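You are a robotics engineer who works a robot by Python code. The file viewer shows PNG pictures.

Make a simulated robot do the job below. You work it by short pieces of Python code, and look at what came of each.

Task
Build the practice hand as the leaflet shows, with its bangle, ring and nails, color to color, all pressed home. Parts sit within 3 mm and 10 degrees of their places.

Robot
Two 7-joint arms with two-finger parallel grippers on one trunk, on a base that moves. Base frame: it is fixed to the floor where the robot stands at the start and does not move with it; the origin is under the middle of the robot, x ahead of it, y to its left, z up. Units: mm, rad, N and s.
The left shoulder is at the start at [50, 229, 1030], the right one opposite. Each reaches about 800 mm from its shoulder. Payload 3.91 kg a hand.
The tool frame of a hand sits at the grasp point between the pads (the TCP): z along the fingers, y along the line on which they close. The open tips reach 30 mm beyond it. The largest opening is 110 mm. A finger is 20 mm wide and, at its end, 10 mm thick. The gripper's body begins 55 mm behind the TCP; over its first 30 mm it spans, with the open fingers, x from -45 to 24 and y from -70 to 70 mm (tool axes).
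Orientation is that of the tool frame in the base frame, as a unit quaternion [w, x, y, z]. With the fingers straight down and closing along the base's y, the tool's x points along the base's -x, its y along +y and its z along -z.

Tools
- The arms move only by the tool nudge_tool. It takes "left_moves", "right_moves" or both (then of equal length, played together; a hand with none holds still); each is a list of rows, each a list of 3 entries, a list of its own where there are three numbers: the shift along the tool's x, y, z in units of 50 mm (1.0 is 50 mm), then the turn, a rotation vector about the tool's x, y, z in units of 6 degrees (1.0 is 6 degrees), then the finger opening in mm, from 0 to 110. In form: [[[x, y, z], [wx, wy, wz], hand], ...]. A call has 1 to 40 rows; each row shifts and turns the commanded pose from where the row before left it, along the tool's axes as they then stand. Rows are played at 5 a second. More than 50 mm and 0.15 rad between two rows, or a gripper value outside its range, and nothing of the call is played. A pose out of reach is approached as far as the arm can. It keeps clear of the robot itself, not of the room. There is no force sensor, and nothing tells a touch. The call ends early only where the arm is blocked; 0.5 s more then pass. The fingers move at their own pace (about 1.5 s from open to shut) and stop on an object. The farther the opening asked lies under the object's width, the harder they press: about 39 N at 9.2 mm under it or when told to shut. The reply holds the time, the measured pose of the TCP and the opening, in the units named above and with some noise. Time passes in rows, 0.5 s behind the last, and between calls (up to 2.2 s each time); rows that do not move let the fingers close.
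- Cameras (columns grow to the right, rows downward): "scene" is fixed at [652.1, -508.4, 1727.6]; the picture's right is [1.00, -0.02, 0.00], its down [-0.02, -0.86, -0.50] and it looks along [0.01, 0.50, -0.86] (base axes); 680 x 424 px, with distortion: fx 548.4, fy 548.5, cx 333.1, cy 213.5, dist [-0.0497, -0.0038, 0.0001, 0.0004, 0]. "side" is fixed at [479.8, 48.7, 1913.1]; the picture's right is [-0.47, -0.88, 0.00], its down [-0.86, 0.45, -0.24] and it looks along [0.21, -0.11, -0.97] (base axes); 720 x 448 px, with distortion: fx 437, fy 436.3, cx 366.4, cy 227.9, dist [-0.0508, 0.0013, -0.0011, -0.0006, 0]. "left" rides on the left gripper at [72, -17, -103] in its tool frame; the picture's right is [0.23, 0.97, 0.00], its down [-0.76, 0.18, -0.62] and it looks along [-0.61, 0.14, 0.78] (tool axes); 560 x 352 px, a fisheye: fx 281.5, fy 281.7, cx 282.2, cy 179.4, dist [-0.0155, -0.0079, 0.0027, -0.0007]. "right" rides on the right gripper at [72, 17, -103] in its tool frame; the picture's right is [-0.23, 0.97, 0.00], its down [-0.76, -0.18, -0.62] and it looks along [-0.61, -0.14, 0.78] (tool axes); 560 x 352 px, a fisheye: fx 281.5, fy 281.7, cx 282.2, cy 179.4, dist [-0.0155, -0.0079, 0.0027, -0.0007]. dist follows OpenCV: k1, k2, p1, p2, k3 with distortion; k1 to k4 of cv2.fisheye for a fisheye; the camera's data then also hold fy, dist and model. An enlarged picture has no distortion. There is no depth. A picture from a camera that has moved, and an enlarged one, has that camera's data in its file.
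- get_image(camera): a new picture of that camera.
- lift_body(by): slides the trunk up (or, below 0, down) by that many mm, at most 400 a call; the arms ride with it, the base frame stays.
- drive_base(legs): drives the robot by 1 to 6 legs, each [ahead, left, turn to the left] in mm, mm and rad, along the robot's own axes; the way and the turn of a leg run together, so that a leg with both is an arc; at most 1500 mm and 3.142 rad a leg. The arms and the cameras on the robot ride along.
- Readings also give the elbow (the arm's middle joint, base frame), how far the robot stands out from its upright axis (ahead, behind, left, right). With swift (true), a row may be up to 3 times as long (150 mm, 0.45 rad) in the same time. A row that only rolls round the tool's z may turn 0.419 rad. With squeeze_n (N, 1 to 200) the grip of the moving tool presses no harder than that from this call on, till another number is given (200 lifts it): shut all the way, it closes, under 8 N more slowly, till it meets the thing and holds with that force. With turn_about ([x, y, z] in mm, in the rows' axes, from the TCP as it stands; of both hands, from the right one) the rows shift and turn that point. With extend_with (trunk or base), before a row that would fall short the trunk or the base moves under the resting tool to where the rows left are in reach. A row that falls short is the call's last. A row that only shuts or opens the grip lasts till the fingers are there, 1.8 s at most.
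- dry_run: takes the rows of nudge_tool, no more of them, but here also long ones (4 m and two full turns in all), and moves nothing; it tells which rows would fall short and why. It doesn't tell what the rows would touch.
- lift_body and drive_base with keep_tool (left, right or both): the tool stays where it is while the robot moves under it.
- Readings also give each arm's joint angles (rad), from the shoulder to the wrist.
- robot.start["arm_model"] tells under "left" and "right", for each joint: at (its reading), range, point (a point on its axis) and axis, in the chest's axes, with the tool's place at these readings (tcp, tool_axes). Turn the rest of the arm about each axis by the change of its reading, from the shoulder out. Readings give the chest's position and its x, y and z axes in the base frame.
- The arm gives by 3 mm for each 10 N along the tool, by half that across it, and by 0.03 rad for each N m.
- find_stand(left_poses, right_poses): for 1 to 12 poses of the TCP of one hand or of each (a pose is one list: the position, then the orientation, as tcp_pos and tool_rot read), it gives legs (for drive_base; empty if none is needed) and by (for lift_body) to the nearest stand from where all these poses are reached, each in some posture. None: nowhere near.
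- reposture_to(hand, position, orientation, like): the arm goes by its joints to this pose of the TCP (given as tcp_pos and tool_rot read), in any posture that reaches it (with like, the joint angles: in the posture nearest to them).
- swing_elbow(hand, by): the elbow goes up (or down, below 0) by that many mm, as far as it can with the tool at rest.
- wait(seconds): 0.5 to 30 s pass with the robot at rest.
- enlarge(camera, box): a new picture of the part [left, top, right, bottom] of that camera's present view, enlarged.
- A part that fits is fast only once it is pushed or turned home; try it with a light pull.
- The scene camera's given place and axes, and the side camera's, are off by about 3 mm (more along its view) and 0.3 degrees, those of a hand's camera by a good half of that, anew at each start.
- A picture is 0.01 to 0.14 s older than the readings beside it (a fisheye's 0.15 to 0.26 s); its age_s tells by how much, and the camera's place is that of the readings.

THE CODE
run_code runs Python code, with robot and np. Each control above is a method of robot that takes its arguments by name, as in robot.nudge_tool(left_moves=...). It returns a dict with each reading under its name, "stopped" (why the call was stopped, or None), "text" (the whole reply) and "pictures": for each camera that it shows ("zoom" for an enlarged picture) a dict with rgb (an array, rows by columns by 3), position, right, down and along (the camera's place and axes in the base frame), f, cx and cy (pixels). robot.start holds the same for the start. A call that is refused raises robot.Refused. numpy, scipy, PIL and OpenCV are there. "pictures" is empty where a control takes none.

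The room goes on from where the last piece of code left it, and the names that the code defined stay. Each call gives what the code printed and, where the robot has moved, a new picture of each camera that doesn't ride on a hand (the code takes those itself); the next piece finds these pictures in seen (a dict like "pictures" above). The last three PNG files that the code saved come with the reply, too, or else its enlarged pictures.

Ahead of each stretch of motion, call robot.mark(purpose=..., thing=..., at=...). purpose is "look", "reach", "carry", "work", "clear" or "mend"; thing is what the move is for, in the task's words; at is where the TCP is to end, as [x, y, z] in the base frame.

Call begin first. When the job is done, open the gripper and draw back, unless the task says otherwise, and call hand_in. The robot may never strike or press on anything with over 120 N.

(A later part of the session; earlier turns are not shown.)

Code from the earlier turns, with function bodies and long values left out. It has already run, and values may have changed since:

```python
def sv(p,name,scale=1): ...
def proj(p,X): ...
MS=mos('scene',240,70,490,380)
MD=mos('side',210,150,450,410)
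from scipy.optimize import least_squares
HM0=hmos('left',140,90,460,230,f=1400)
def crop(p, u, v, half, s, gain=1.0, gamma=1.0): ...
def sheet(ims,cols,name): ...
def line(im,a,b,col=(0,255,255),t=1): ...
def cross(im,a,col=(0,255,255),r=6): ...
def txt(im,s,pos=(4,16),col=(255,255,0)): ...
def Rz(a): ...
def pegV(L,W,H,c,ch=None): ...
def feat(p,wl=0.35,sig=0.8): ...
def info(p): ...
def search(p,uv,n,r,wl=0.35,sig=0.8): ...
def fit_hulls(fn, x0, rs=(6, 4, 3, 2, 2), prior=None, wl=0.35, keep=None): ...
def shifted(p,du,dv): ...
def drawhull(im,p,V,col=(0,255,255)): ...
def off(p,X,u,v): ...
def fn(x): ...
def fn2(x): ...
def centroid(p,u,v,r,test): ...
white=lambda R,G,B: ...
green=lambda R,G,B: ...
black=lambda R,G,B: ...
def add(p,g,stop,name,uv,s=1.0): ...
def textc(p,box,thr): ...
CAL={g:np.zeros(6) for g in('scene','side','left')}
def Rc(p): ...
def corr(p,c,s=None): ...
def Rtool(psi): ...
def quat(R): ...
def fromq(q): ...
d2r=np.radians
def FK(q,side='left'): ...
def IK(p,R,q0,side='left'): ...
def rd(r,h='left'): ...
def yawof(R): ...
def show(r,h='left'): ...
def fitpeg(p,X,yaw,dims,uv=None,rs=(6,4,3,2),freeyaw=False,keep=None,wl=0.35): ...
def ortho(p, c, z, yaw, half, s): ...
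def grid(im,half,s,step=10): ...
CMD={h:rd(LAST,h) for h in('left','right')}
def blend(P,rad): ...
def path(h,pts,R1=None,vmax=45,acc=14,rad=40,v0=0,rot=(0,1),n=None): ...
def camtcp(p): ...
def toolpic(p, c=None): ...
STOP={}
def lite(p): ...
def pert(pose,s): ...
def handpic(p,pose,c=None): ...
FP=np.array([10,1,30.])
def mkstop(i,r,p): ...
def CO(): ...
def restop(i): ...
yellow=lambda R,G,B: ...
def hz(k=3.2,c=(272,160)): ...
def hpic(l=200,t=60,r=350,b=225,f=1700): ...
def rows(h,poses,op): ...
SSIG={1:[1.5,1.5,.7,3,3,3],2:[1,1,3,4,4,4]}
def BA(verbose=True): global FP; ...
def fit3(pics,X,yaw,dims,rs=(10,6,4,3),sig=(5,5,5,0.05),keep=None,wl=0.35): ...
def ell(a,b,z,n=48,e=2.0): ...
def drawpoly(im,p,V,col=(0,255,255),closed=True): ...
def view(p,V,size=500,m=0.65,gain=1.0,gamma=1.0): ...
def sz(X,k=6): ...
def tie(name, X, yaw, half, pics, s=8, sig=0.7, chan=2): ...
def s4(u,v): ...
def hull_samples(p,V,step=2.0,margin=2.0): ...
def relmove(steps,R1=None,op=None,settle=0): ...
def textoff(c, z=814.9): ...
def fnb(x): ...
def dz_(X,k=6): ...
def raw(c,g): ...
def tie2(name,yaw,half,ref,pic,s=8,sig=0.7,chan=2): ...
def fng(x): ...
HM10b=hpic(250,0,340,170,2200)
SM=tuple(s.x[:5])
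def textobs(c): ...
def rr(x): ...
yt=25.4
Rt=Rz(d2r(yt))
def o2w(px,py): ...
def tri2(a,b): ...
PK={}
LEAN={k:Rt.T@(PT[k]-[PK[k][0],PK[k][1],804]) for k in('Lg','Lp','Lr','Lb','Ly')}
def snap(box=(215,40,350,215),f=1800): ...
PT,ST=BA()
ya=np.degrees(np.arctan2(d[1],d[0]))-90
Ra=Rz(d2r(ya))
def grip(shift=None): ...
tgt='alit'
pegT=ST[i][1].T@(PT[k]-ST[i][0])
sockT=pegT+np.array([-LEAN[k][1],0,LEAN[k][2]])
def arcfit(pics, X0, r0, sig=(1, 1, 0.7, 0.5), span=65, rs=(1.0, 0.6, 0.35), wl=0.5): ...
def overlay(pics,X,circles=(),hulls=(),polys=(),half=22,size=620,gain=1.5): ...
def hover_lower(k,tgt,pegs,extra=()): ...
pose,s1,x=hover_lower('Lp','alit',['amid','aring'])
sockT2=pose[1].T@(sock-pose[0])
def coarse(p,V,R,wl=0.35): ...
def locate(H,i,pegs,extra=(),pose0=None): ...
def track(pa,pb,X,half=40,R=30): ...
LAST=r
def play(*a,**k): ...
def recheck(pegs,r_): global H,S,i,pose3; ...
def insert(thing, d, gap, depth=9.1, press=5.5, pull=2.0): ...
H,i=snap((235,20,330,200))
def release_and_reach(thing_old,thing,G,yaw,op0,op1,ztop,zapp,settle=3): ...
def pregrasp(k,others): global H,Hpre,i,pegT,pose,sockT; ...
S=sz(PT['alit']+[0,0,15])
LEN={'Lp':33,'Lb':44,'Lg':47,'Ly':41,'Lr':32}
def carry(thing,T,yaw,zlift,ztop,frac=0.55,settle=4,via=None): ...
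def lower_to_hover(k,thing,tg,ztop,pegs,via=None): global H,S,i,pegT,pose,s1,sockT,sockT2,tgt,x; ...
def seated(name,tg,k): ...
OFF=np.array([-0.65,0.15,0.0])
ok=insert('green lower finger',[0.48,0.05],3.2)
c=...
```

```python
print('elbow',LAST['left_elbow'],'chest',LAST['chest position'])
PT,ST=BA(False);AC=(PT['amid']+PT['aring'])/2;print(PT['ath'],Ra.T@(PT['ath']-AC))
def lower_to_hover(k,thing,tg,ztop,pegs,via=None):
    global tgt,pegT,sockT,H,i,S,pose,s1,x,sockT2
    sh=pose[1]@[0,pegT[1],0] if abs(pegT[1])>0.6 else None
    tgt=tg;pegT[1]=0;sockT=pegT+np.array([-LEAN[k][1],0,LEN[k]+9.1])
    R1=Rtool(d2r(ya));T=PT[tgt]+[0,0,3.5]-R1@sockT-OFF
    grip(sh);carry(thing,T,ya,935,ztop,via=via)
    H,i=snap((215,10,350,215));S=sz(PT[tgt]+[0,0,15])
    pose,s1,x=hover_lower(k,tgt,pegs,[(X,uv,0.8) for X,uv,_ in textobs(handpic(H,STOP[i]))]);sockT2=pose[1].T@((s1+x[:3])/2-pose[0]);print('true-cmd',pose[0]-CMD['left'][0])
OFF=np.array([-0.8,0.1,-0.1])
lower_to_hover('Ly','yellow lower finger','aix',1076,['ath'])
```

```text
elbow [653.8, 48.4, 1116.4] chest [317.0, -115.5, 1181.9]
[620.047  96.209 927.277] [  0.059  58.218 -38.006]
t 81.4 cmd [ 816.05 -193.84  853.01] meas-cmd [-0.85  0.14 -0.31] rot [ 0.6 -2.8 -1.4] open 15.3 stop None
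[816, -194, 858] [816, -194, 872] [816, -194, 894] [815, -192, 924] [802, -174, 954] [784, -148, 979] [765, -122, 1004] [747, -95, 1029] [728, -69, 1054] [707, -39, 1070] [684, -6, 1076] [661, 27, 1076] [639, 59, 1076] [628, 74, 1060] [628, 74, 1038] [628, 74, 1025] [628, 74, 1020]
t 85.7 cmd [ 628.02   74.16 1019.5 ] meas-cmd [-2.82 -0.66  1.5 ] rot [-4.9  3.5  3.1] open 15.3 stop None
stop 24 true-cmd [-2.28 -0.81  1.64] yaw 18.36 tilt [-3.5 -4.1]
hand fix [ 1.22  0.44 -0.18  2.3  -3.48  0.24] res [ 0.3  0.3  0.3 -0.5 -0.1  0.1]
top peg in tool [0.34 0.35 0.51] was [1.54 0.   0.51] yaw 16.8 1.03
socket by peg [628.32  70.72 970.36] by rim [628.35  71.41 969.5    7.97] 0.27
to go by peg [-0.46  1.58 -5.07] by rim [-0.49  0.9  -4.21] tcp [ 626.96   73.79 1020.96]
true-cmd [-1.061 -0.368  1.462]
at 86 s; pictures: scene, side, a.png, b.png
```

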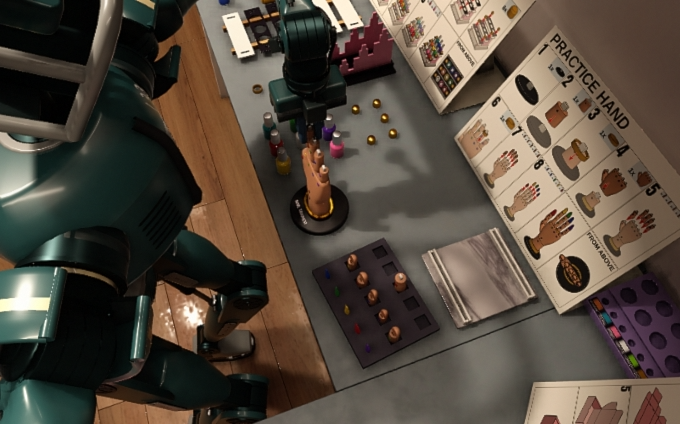

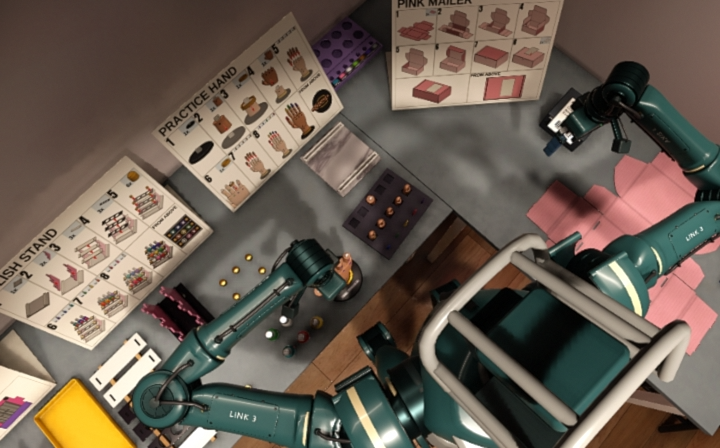

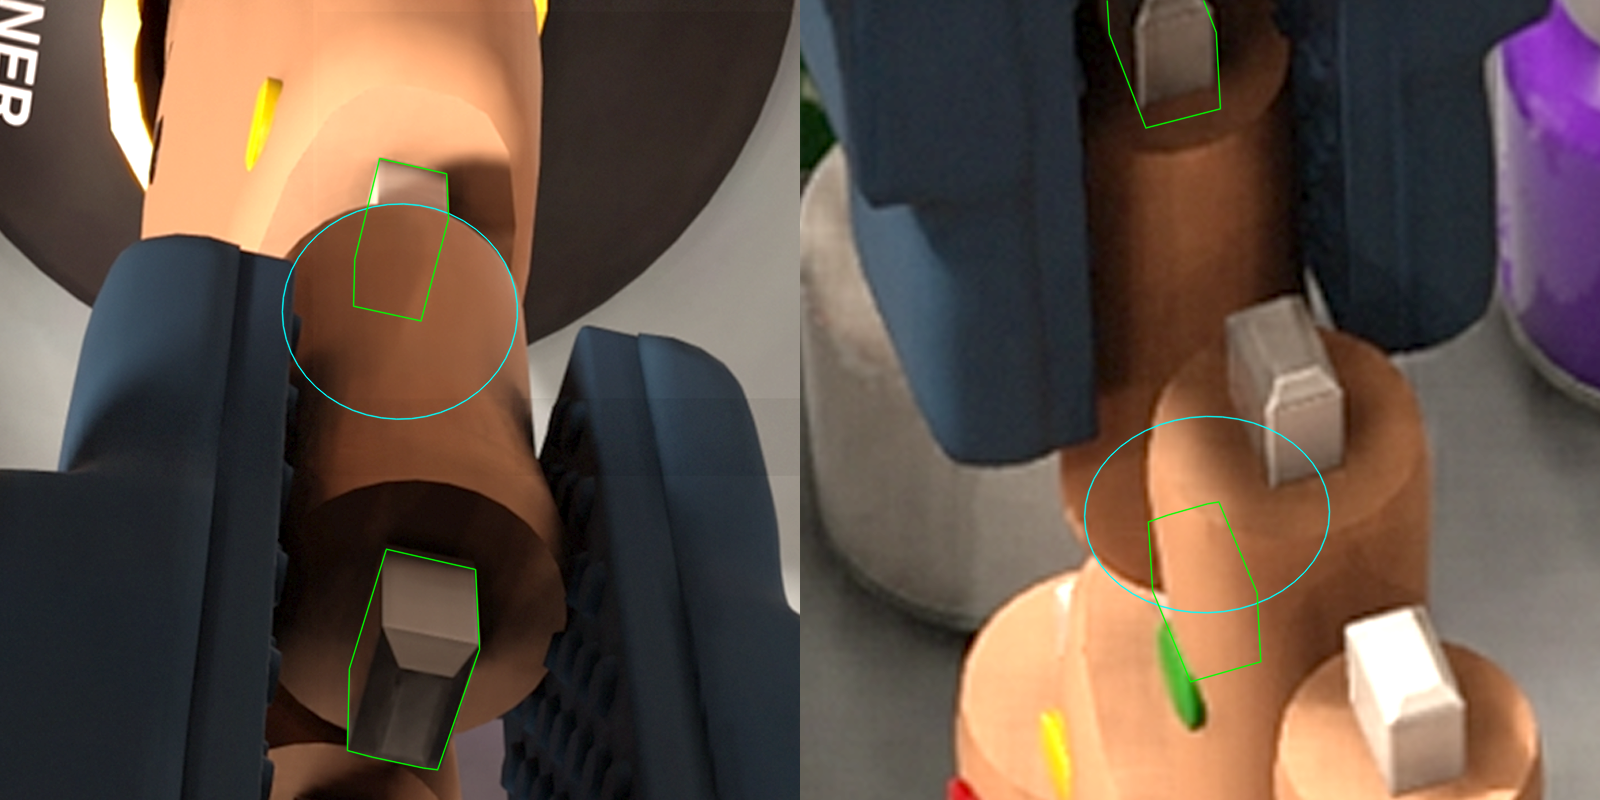

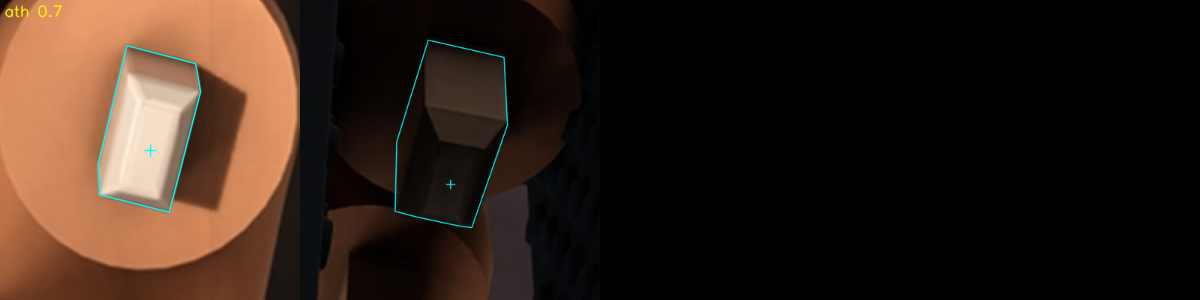

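```python
def hover_lower(k,tgt,pegs,extra=(),dz=0):
    pose,ims=locate(H,i,pegs,extra);c=handpic(H,pose)
    Pp=pose[0]+pose[1]@(pegT+[0,0,dz]);yw=yawof(pose[1])
    X,y,e,im2=fit3([c],Pp,yw,SM,rs=(12,8,5,3),sig=(1,1,0.01,0.05),wl=0.6)
    X,y,e,im2=fit3([c,S],X,yw,SM,rs=(4,3,3),sig=(1,1,1,0.05),wl=0.6,keep=lambda j,X3,uv:1.0 if j==0 else 2.0*(X3[:,2]<X[2]-4))
    print('top peg in tool',np.round(pose[1].T@(X-pose[0]),2),'was',np.round(pegT,2),'yaw',round(y,1),round(e,2))
    s1=X+pose[1]@(sockT-pegT);x,e=arcfit([c],s1,{'Ly':8.3,'Lr':9.5}[k],sig=(1,1,0.01,0.15));print('socket by peg',np.round(s1,2),'by rim',np.round(x,2),round(e,2))
    print('to go by peg',np.round(PT[tgt]-s1,2),'by rim',np.round(PT[tgt]-x[:3],2),'tcp',np.round(pose[0],2))
    o=overlay([c,S],x[:3]+[0,0,14],[(x[:3],x[3])],[pegV(*SM)@Ra.T+PT[tgt],pegV(*SM)@Rz(d2r(y)).T+X],half=27,size=800)
    sheet(o,2,'a.png');return pose,s1,x
pose,s1,x=hover_lower('Ly','aix',['ath'],[(X,uv,0.8) for X,uv,_ in textobs(handpic(H,STOP[i]))],dz=-1.3)
```

```text
hand fix [ 1.22  0.44 -0.18  2.3  -3.48  0.24] res [ 0.3  0.3  0.3 -0.5 -0.1  0.1]
top peg in tool [ 1.36  0.1  -0.72] was [1.54 0.   0.51] yaw 17.7 1.07
socket by peg [627.76  71.62 971.59] by rim [627.7   71.64 971.59   8.4 ] 0.04
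to go by peg [ 0.1   0.69 -6.29] by rim [ 0.16  0.67 -6.3 ] tcp [ 626.96   73.79 1020.96]
at 86 s; pictures: a.png
```

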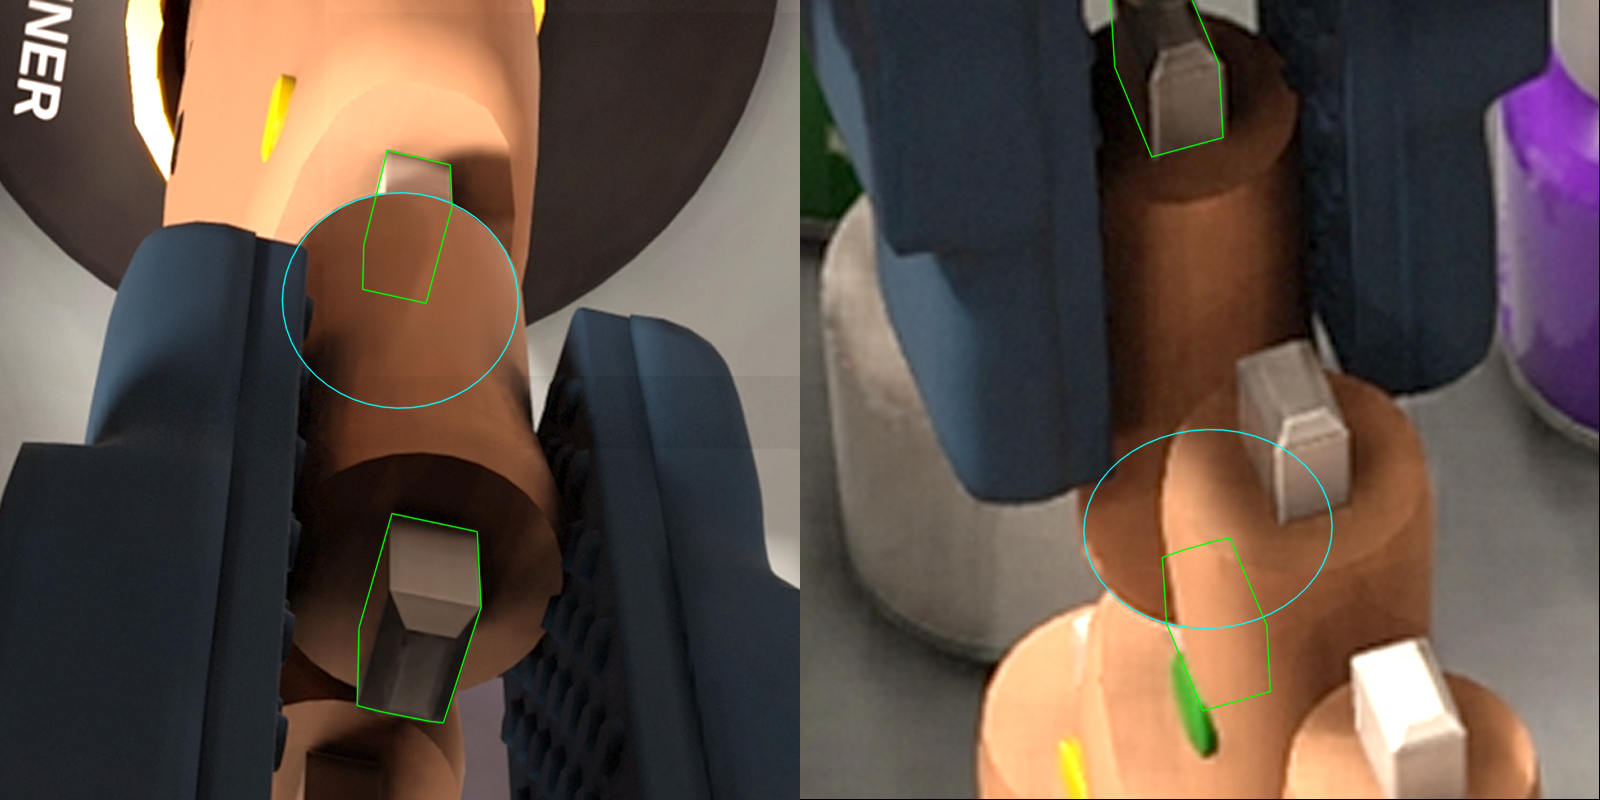

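```python
ok=insert('yellow lower finger',[0.13,0.65],6.3);print(ok)
if ok:
    k='Lr';G=np.array([PK[k][0],PK[k][1],852.])+Rt@[0,LEAN[k][1]*0.75,0]
    r=release_and_reach('yellow lower finger','red lower thumb',G,yt,30,33,1061,930)
    c=pregrasp('Lr',[]);seated('Fg','amid','Lg');seated('Fy','aix','Ly');print(LAST['left_elbow'])
```

```text
t 87.2 cmd [ 628.15   74.81 1008.2 ] meas-cmd [-1.05  0.19  0.7 ] rot [-6.   1.9  0.4] open 15.3 stop None
t 88.3 cmd [628.15  74.81 998.6 ] meas-cmd [-0.45 -0.21  7.1 ] rot [-1.2 -1.6  3.1] open 15.2 stop None
pressed: above expected seat by 0.10
t 89.2 cmd [ 628.15   74.81 1007.7 ] meas-cmd [-1.25 -0.21 -3.  ] rot [-5.6 -0.9  3.1] open 15.2 stop None
pulled: gave -1.00
True
[628, 75, 1014] [628, 75, 1030] [629, 74, 1055] [650, 47, 1059] [675, 14, 1056] [699, -18, 1044] [720, -45, 1020] [739, -70, 992] [758, -95, 964] [776, -118, 934] [781, -125, 900] [781, -125, 874] [781, -125, 858] [781, -125, 852]
t 93.3 cmd [ 781.38 -124.51  852.  ] meas-cmd [ 0.02  1.01 -0.3 ] rot [1.1 1.7 0.3] open 33.3 stop None
stop 25 true-cmd [-0.25  1.33  0.19] yaw 25.41 tilt [-1.8  0.4]
hand fix [-0.67 -0.55 -0.   -0.06  0.07  0.  ] res [-0.2  0. ]
peg in tool [0.4  0.59 7.59] true-cmd [-0.91  0.78  0.19]
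Fg peg [ 634.326   52.415 1012.34 ] [-0.069  1.126 47.053] 18.6 0.59
Fy peg [ 626.609   75.758 1006.356] [-0.113  3.67  41.064] 18.3 0.49
[660.3, 141.5, 1117.0]
at 93 s; pictures: scene, side, a.png, b.png
```

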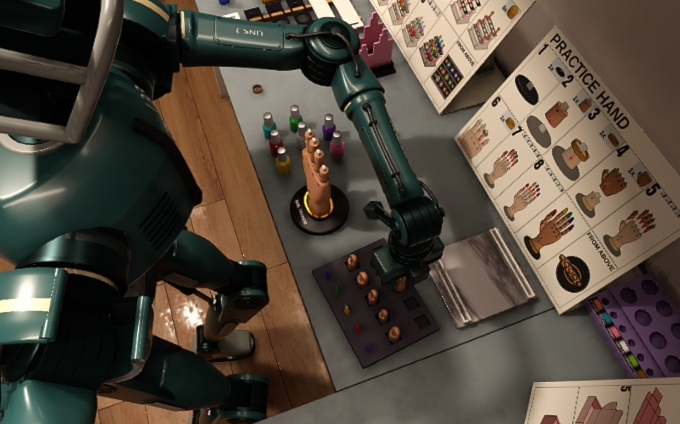

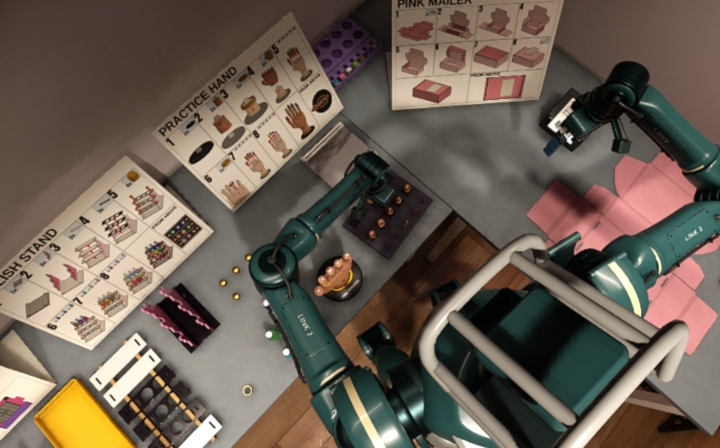

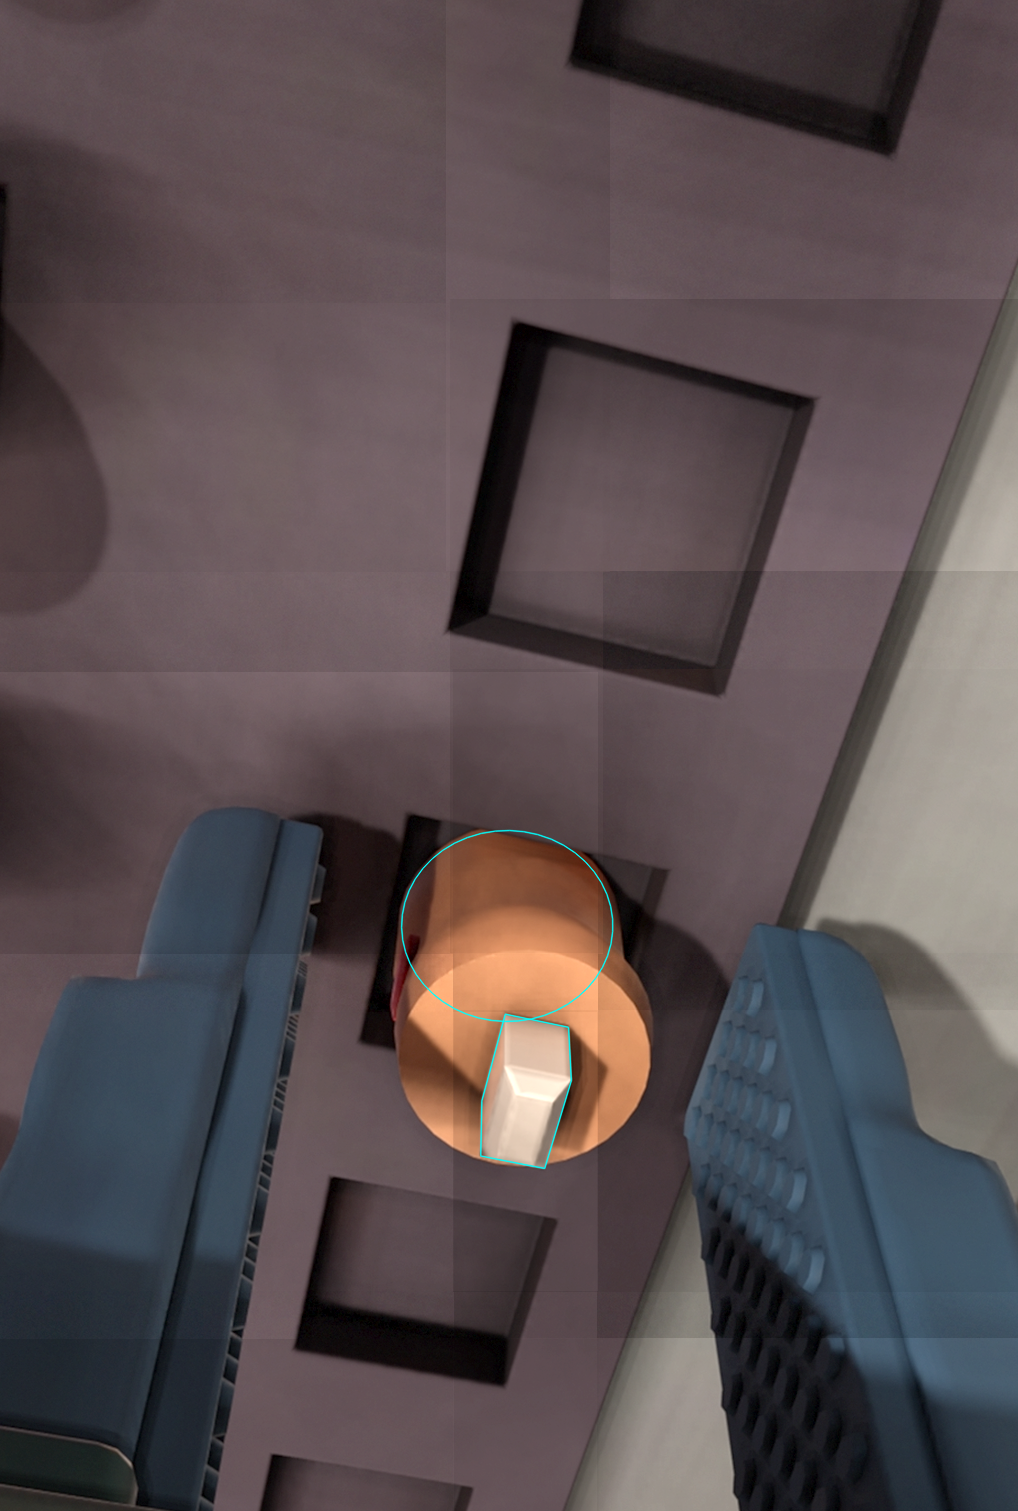

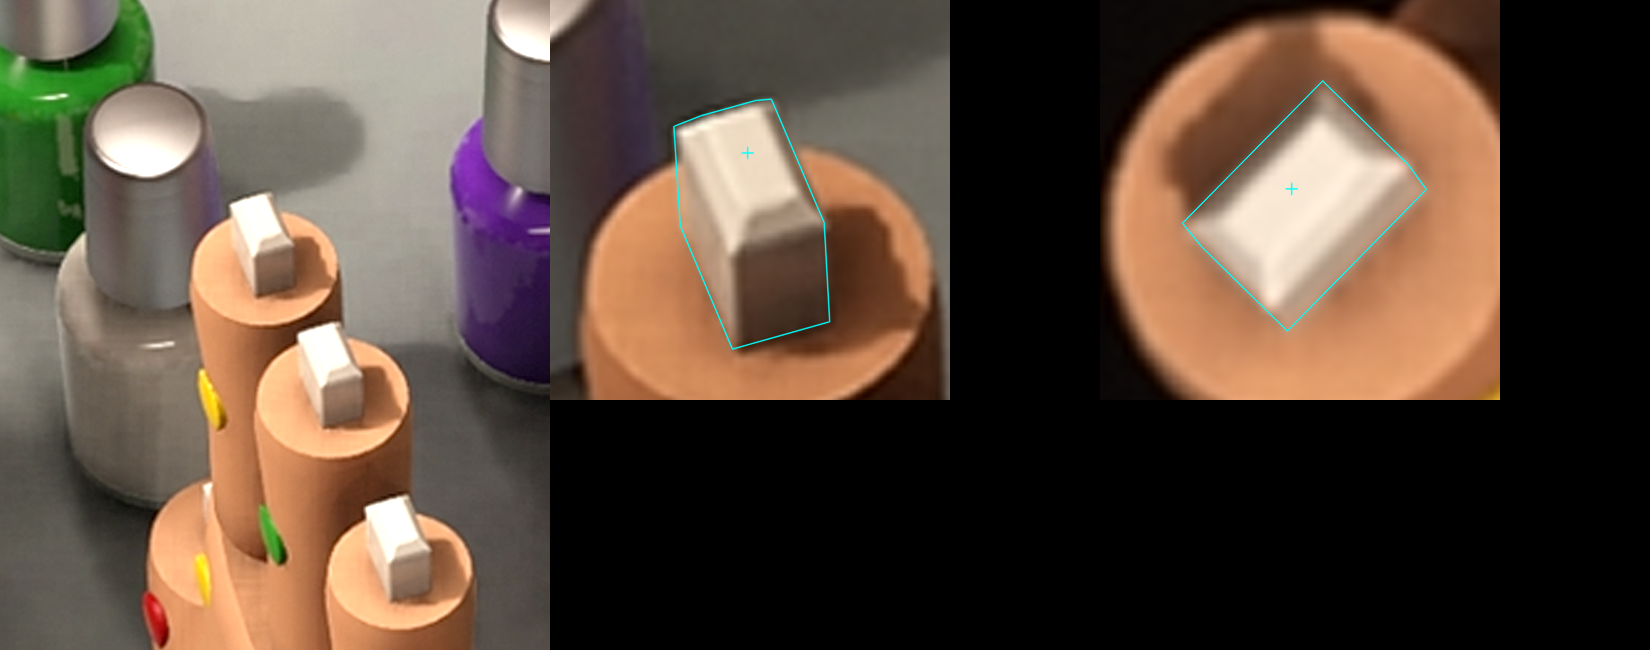

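```python
c10=handpic(HM10b,ST[10]);xr,e=arcfit([c10],PT['pth']+[0,0,-9.1],10,sig=(1,1,0.01,1),span=180);print('stump rim',xr[:3]-PT['pth'],xr[3],e);RST=xr[3]
k='Lr';tgt='ath';pegT[1]=0;sockT=pegT+np.array([-LEAN[k][1],0,LEN[k]+9.1])
R1=Rtool(d2r(ya));T=PT[tgt]+[0,0,5]-R1@sockT-OFF
grip();carry('red lower thumb',T,ya,935,1075,frac=0.5,via=T+Ra@[0,12,0]+[0,0,1075-T[2]])
H,i=snap((200,10,350,215));S=sz(PT[tgt]+[0,0,25]);sv(H,'a.png');sv(crop(S,340,212,(110,150),3,gain=1.3,gamma=0.8),'b.png')
```

```text
stump rim [-0.038  0.043 -9.1  ] 10.429078722785725 0.06912523147701854
t 94.1 cmd [ 781.38 -124.51  852.  ] meas-cmd [ 0.02  1.01 -0.2 ] rot [1.1 1.7 0.3] open 18.1 stop None
[781, -125, 857] [781, -125, 871] [781, -125, 894] [780, -123, 924] [768, -106, 957] [751, -82, 986] [735, -58, 1014] [718, -34, 1043] [698, -6, 1065] [675, 27, 1075] [652, 60, 1075] [628, 94, 1075] [616, 109, 1053] [618, 106, 1022] [619, 103, 1000] [619, 101, 986] [619, 101, 981]
t 98.4 cmd [619.35 100.66 981.06] meas-cmd [-1.95 -0.46 -1.16] rot [2.3 3.2 7.6] open 18.1 stop None
stop 26 true-cmd [-1.63 -0.14 -1.34] yaw 18.63 tilt [-3.1  2.8]
at 98 s; pictures: scene, side, a.png, b.png
```

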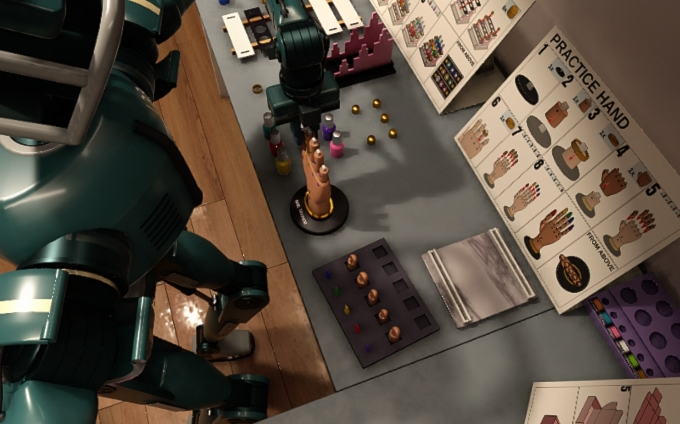

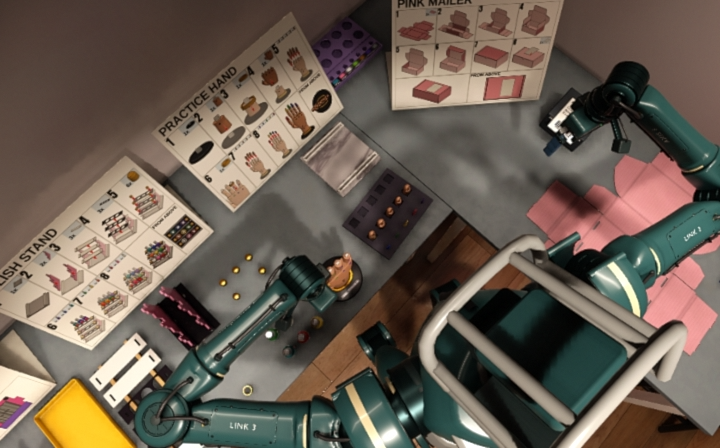

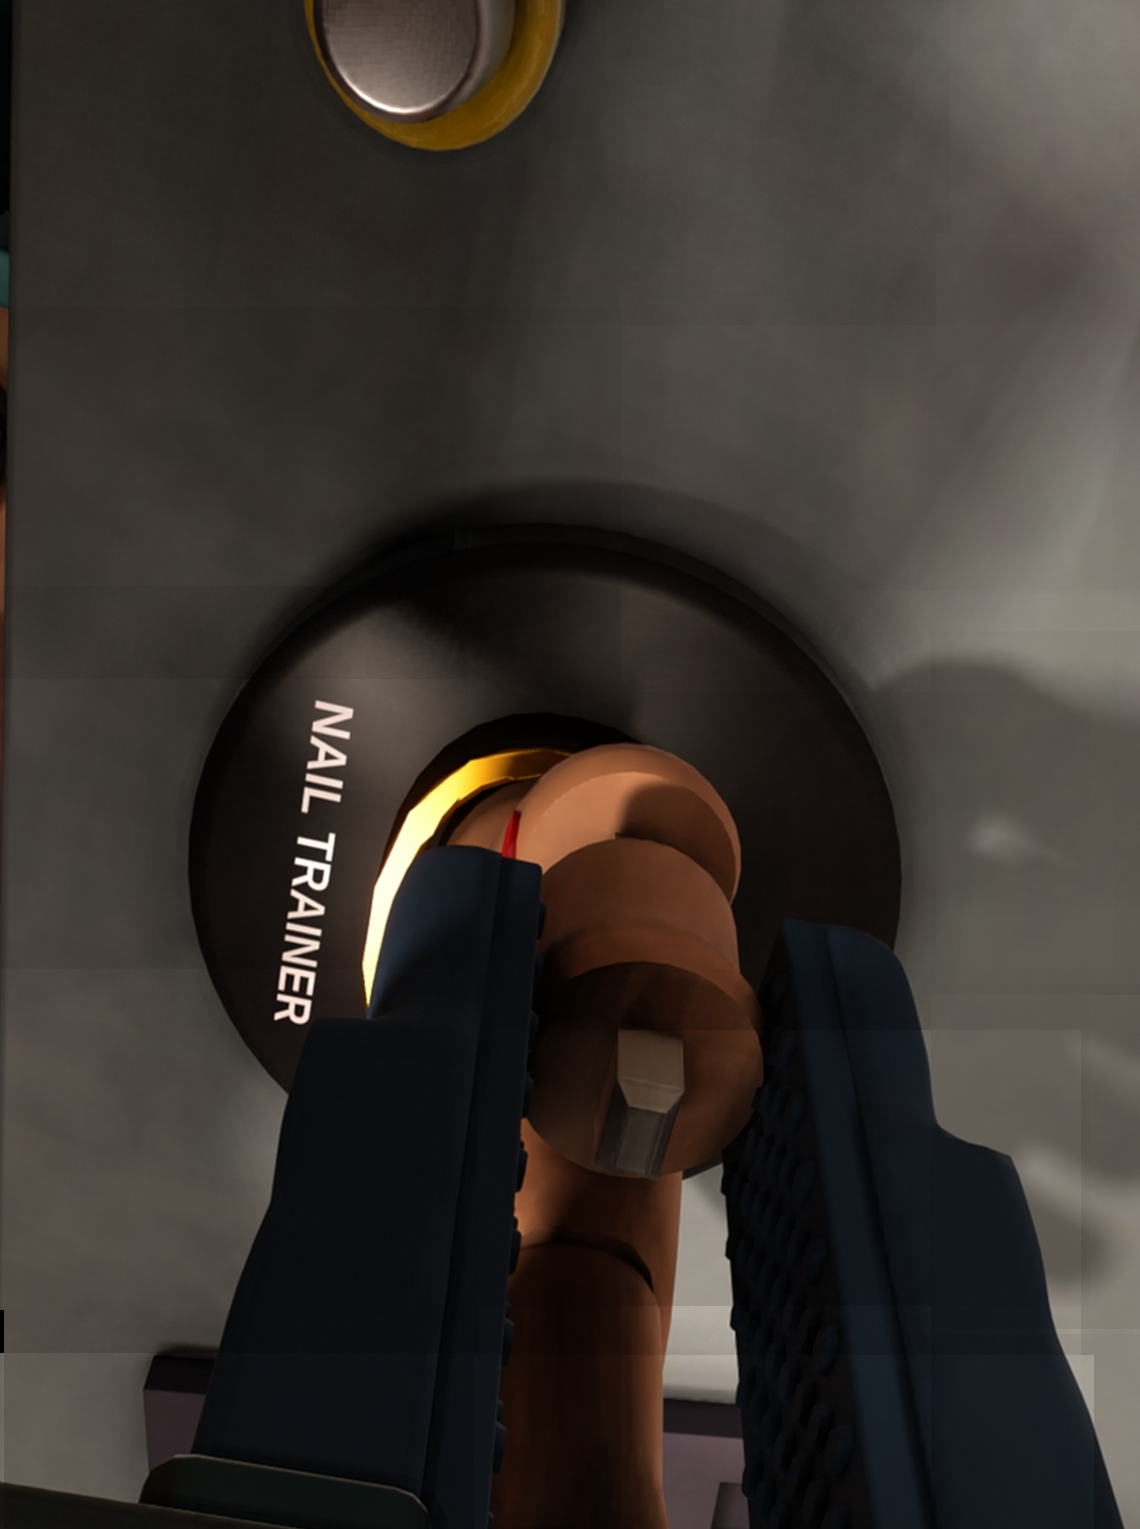

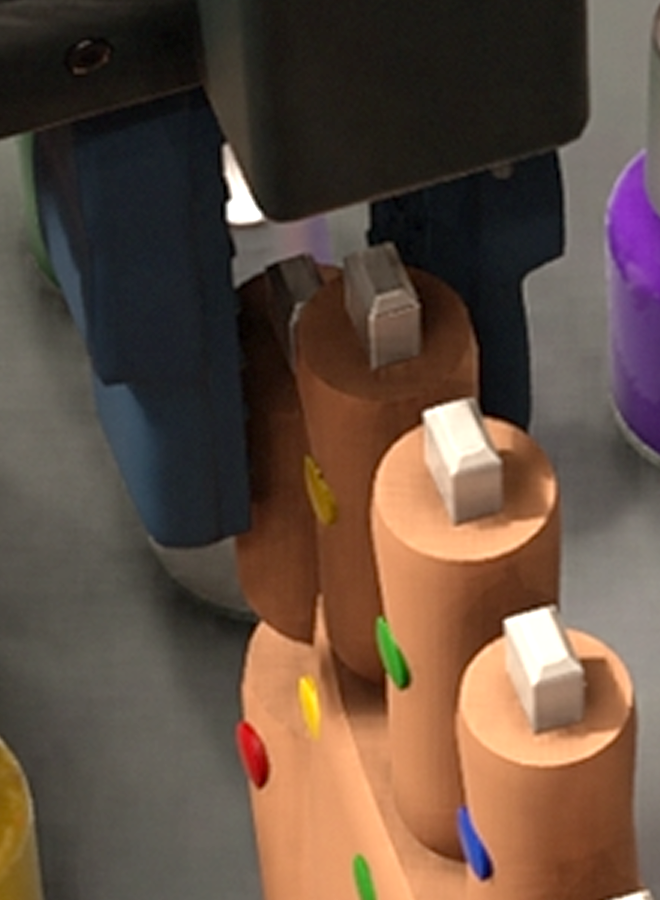

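```python
def locate2(H,i,ob,sob=()):
    def rr(x):
        ps=pert(STOP[i],x);cc=handpic(lite(H),ps)
        return np.concatenate([x/[.6,.6,.5,2.2,2.2,2.2]]+[(proj(cc,X)-uv)/s for X,uv,s in ob]+[(proj(S_,ps[0]+ps[1]@Xt)-uv)/s for S_,Xt,uv,s in sob])
    s=least_squares(rr,np.zeros(6));print('hand fix',np.round(s.x,2),'res',np.round(s.fun[6:],1));return pert(STOP[i],s.x)
c=handpic(H,STOP[i]);Xs=PT['ath']+[0,0,-9.1]
xr,e=arcfit([c],Xs,RST,sig=(2,2,0.01,0.01),span=60,rs=(1.2,0.7,0.4),wl=0.8);print('rim',xr[:3]-Xs,e)
ob=[(Xs,proj(c,xr[:3]),1.5)]+[(X,uv,0.8) for X,uv,_ in textobs(c)]
pose=locate2(H,i,ob,[(S,np.array([-FP[0],-(18.1/2+FP[1]),FP[2]]),np.array([230+250/3,62+529/3]),1.3)]);c=handpic(H,pose)
X,y,e,im2=fit3([c],pose[0]+pose[1]@pegT,ya,SM,rs=(12,8,5,3),sig=(1,1,0.01,0.05),wl=0.6);print('top peg in tool',pose[1].T@(X-pose[0]),pegT,y,e)
s1=X+pose[1]@(sockT-pegT);x,e=arcfit([c],s1,9.9,sig=(1,1,0.01,0.3),span=55);print('to go by peg',PT[tgt]-s1,'by rim',PT[tgt]-x[:3],x[3],e)
sheet(overlay([c,S],x[:3]+[0,0,14],[(x[:3],x[3]),(Xs,RST)],[pegV(*SM)@Ra.T+PT[tgt],pegV(*SM)@Rz(d2r(y)).T+X],half=29,size=850,gain=1.8),2,'a.png');
```

```text
rim [-0.663  0.545 -0.   ] 0.05811472367251891
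hand fix [ 0.49 -0.3   0.47  0.5  -0.26 -0.42] res [-0.1  0.6  0.2  0.  -0.1 -0.2 -0.1  0.6]
top peg in tool [ 0.61  -0.086  7.587] [0.4   0.    7.585] 17.741709354529508 1.102543447400837
to go by peg [ 0.594  0.197 -4.214] by rim [ 0.255 -0.041 -4.214] 9.744890609550879 0.0611218146019284
at 98 s; pictures: a.png
```

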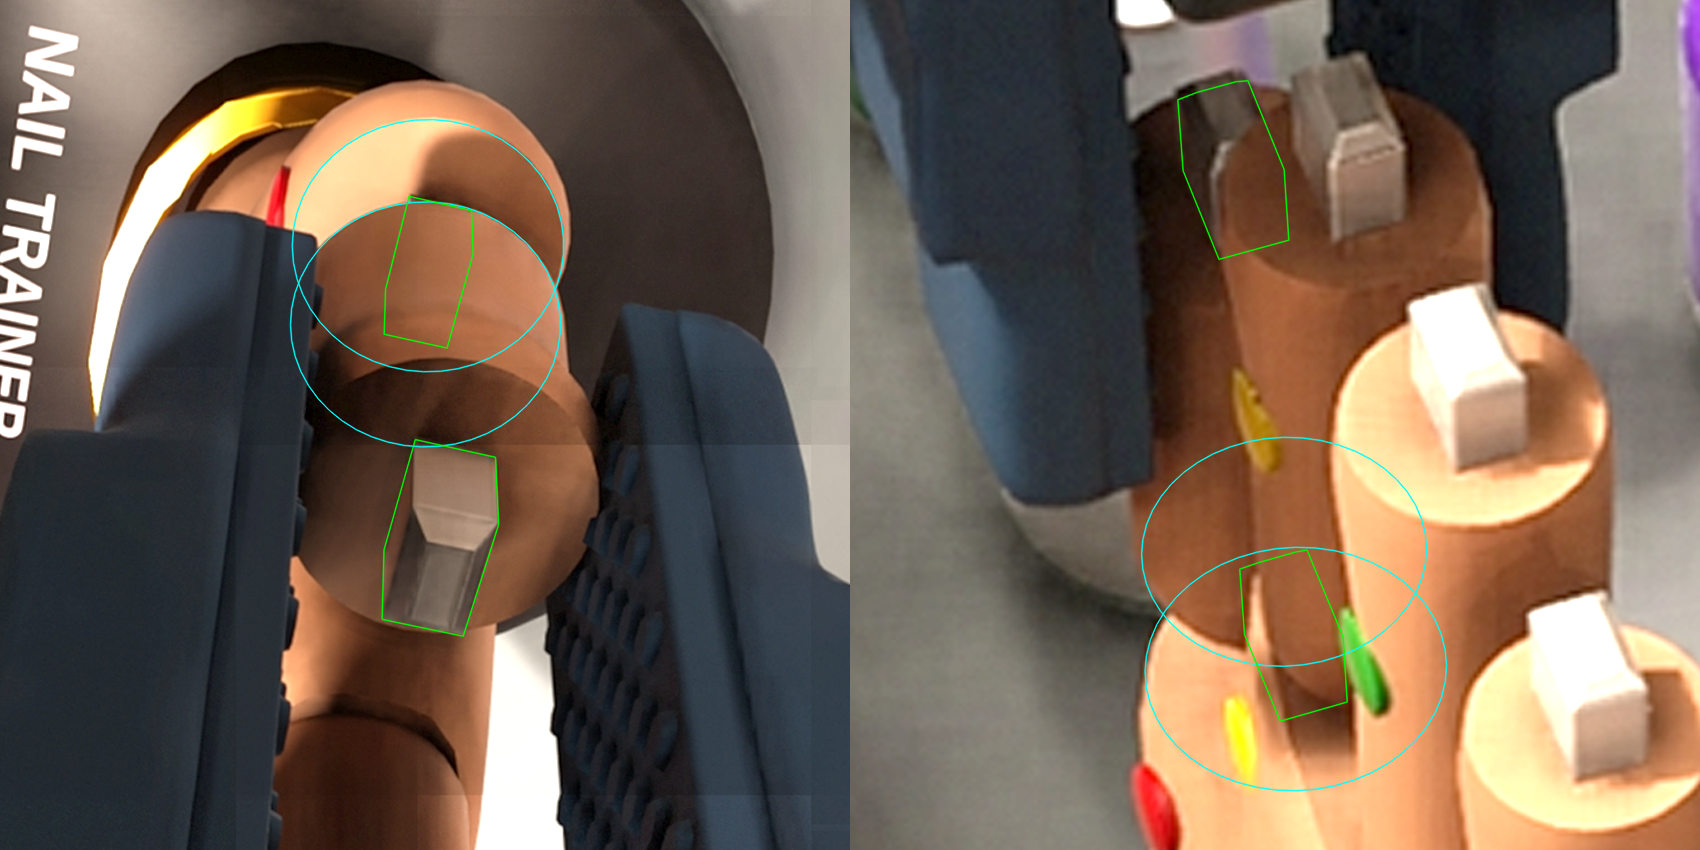

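```python
ok=insert('red lower thumb',[0.5,-0.25],5.0);print(ok)
cS=corr(MS,CAL['scene']);cD=corr(MD,CAL['side']);c0=handpic(HM0,ST[0])
def fnr(x):
    V=np.vstack([ell(x[3],x[3],0,32),ell(x[3],x[3],-x[4],32)])+x[:3]
    return [(p,V) for p in(cS,cD,c0)]
x0=np.array([*PT['ring'],12,8])
xr,e=fit_hulls(fnr,x0,rs=(5,4,3,2),prior=lambda x:(x-x0)/[3,3,3,2,2],wl=0.15);print(PT['ring'],xr,e)
ims=[]
for p,V in fnr(xr):
    c=view(p,V,500,gain=1.3);im=c['rgb'].copy();drawpoly(im,c,V[:32]);drawpoly(im,c,V[32:]);drawpoly(im,c,ell(xr[3]-2.5,xr[3]-2.5,0)+xr[:3],(255,0,255));ims.append(im)
sheet(ims,3,'a.png');
```

```text
t 99.9 cmd [619.85 100.41 971.06] meas-cmd [-1.25 -0.81 -0.46] rot [2.3 3.2 7.6] open 18.1 stop None
t 101.0 cmd [619.85 100.41 961.46] meas-cmd [-1.15 -0.61  5.24] rot [-2.5  6.8  5.9] open 18.1 stop None
pressed: above expected seat by 0.90
t 101.9 cmd [619.85 100.41 968.7 ] meas-cmd [-0.95 -1.11 -1.7 ] rot [3.5 4.9 5.9] open 18.1 stop None
pulled: gave 0.30
True
[501.608 360.992 807.778] [501.528 362.358 806.471  10.963   7.656] 0.6674937095480781
at 102 s; pictures: scene, side, a.png
```

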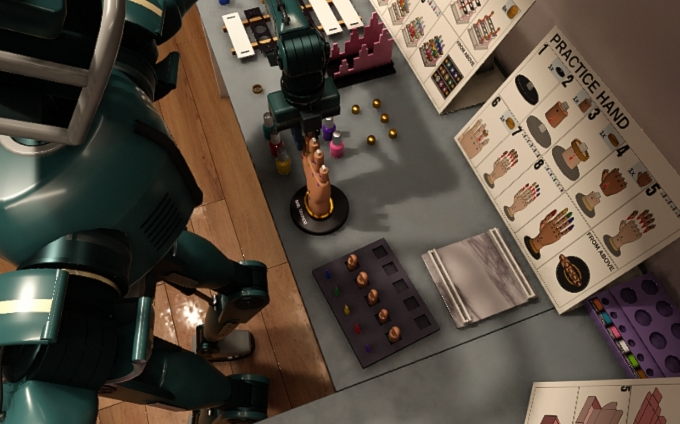

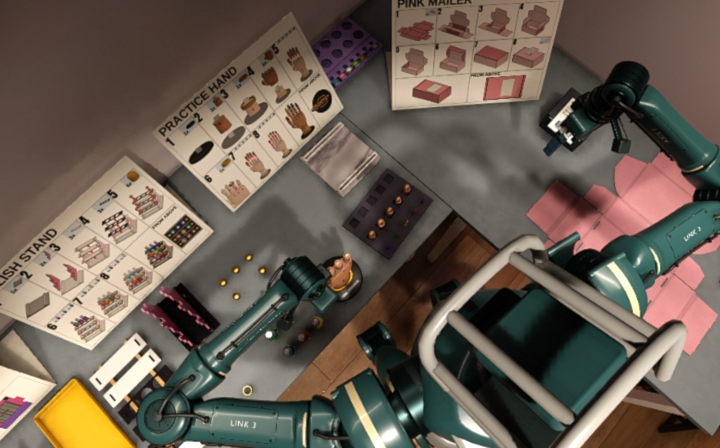

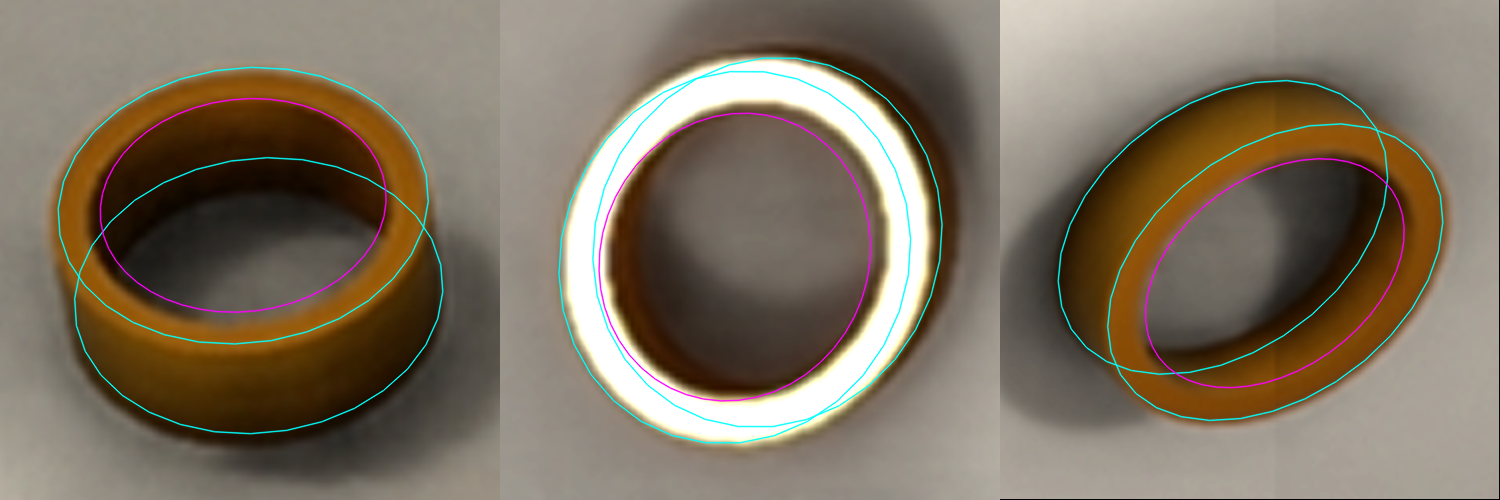

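```python
p0,R0=CMD['left'];G=np.array([501.6,362,833.])
pl=path('left',[p0+Ra@[0,30,18],[G[0]+12,G[1]-25,955],[G[0],G[1],890],G],Rtool(d2r(ya)),vmax=42,acc=10,rad=[20,45,20])
print(' '.join(str(np.round(p).astype(int).tolist()) for p,R in pl))
print(robot.dry_run(left_moves=rows('left',pl,36))['text']);print(LAST['left_joint angles'],LAST['left_elbow'])
```

```text
[618, 105, 971] [615, 116, 979] [606, 137, 984] [593, 166, 981] [577, 201, 976] [560, 236, 970] [544, 272, 965] [527, 307, 959] [513, 339, 941] [505, 356, 907] [502, 362, 876] [502, 362, 853] [502, 362, 838] [502, 362, 833]
every row is in reach
[1.538, 1.058, -1.623, 2.384, 1.504, -1.531, 0.045] [518.5, 381.0, 1165.9]
at 102 s; pictures: scene, side
```

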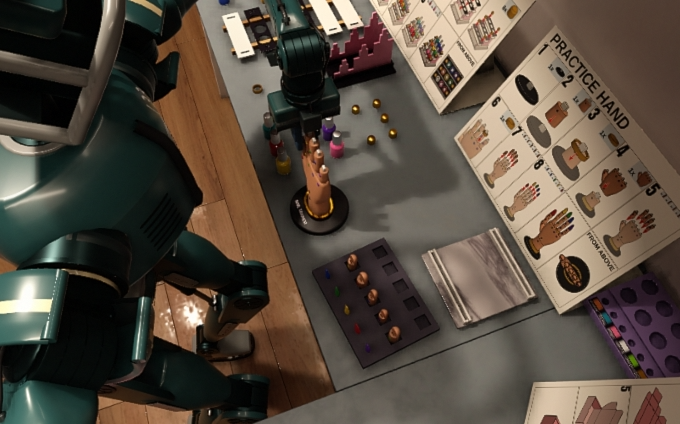

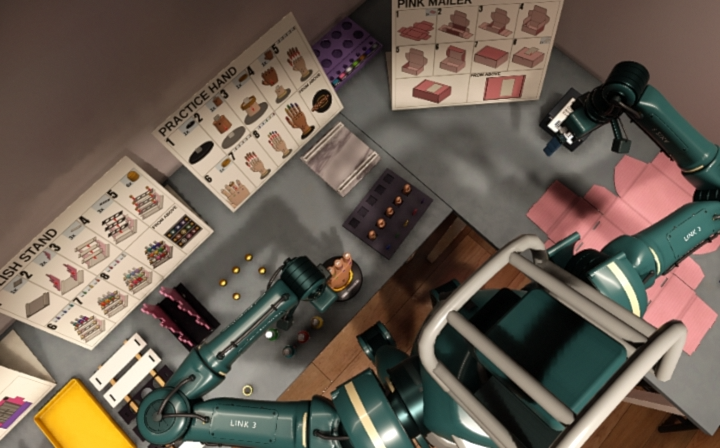

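```python
robot.mark(purpose='clear',thing='red lower thumb',at=list(map(float,p0)))
play([(p0,R0)],36,quiet=True)
robot.mark(purpose='reach',thing='ring',at=list(map(float,G)))
r=play(pl+[pl[-1]]*3,36);print(r['left_joint angles'],r['left_elbow'],r['chest position'])
H,i=snap((205,70,360,215));S=sz(G+[0,0,-20]);c=handpic(H,STOP[i])
def fnr(x):
    V=np.vstack([ell(x[3],x[3],0,32),ell(x[3],x[3],-x[4],32)])+x[:3]
    return [(c,V),(S,V)]
x0=np.array([501.5,362,807,11.3,8]);xr,e=fit_hulls(lambda x:fnr(x)[:1],x0,rs=(22,14,8,4),prior=lambda x:(x-x0)/[3,3,.01,.1,.1],wl=0.1);print(xr,e,'in tool',STOP[i][1].T@(xr[:3]-STOP[i][0]))
sheet(overlay([c,S],xr[:3],[(xr[:3],xr[3]),(xr[:3]-[0,0,xr[4]],xr[3])],half=30,size=800),2,'a.png')
seated('Fr','ath','Lr')
```

```text
t 106.3 cmd [501.6 362.  833. ] meas-cmd [-1.1 -0.3 -0.3] rot [2.8 0.4 0.4] open 35.8 stop None
[1.435, 1.941, -2.073, 2.154, 1.23, -1.028, -0.991] [253.9, 406.5, 1184.4] [315.6, -116.9, 1180.5]
stop 27 true-cmd [-1.17 -0.42 -0.34] yaw 18.31 tilt [-0.8  3. ]
[502.123 360.945 807.     11.527   7.607] 0.6009342290880008 in tool [-1.217  1.398 25.66 ]
Fr peg [618.366 101.    959.682] [-0.099  5.076 32.405] 16.8 0.37
at 106 s; pictures: scene, side, a.png, b.png
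```

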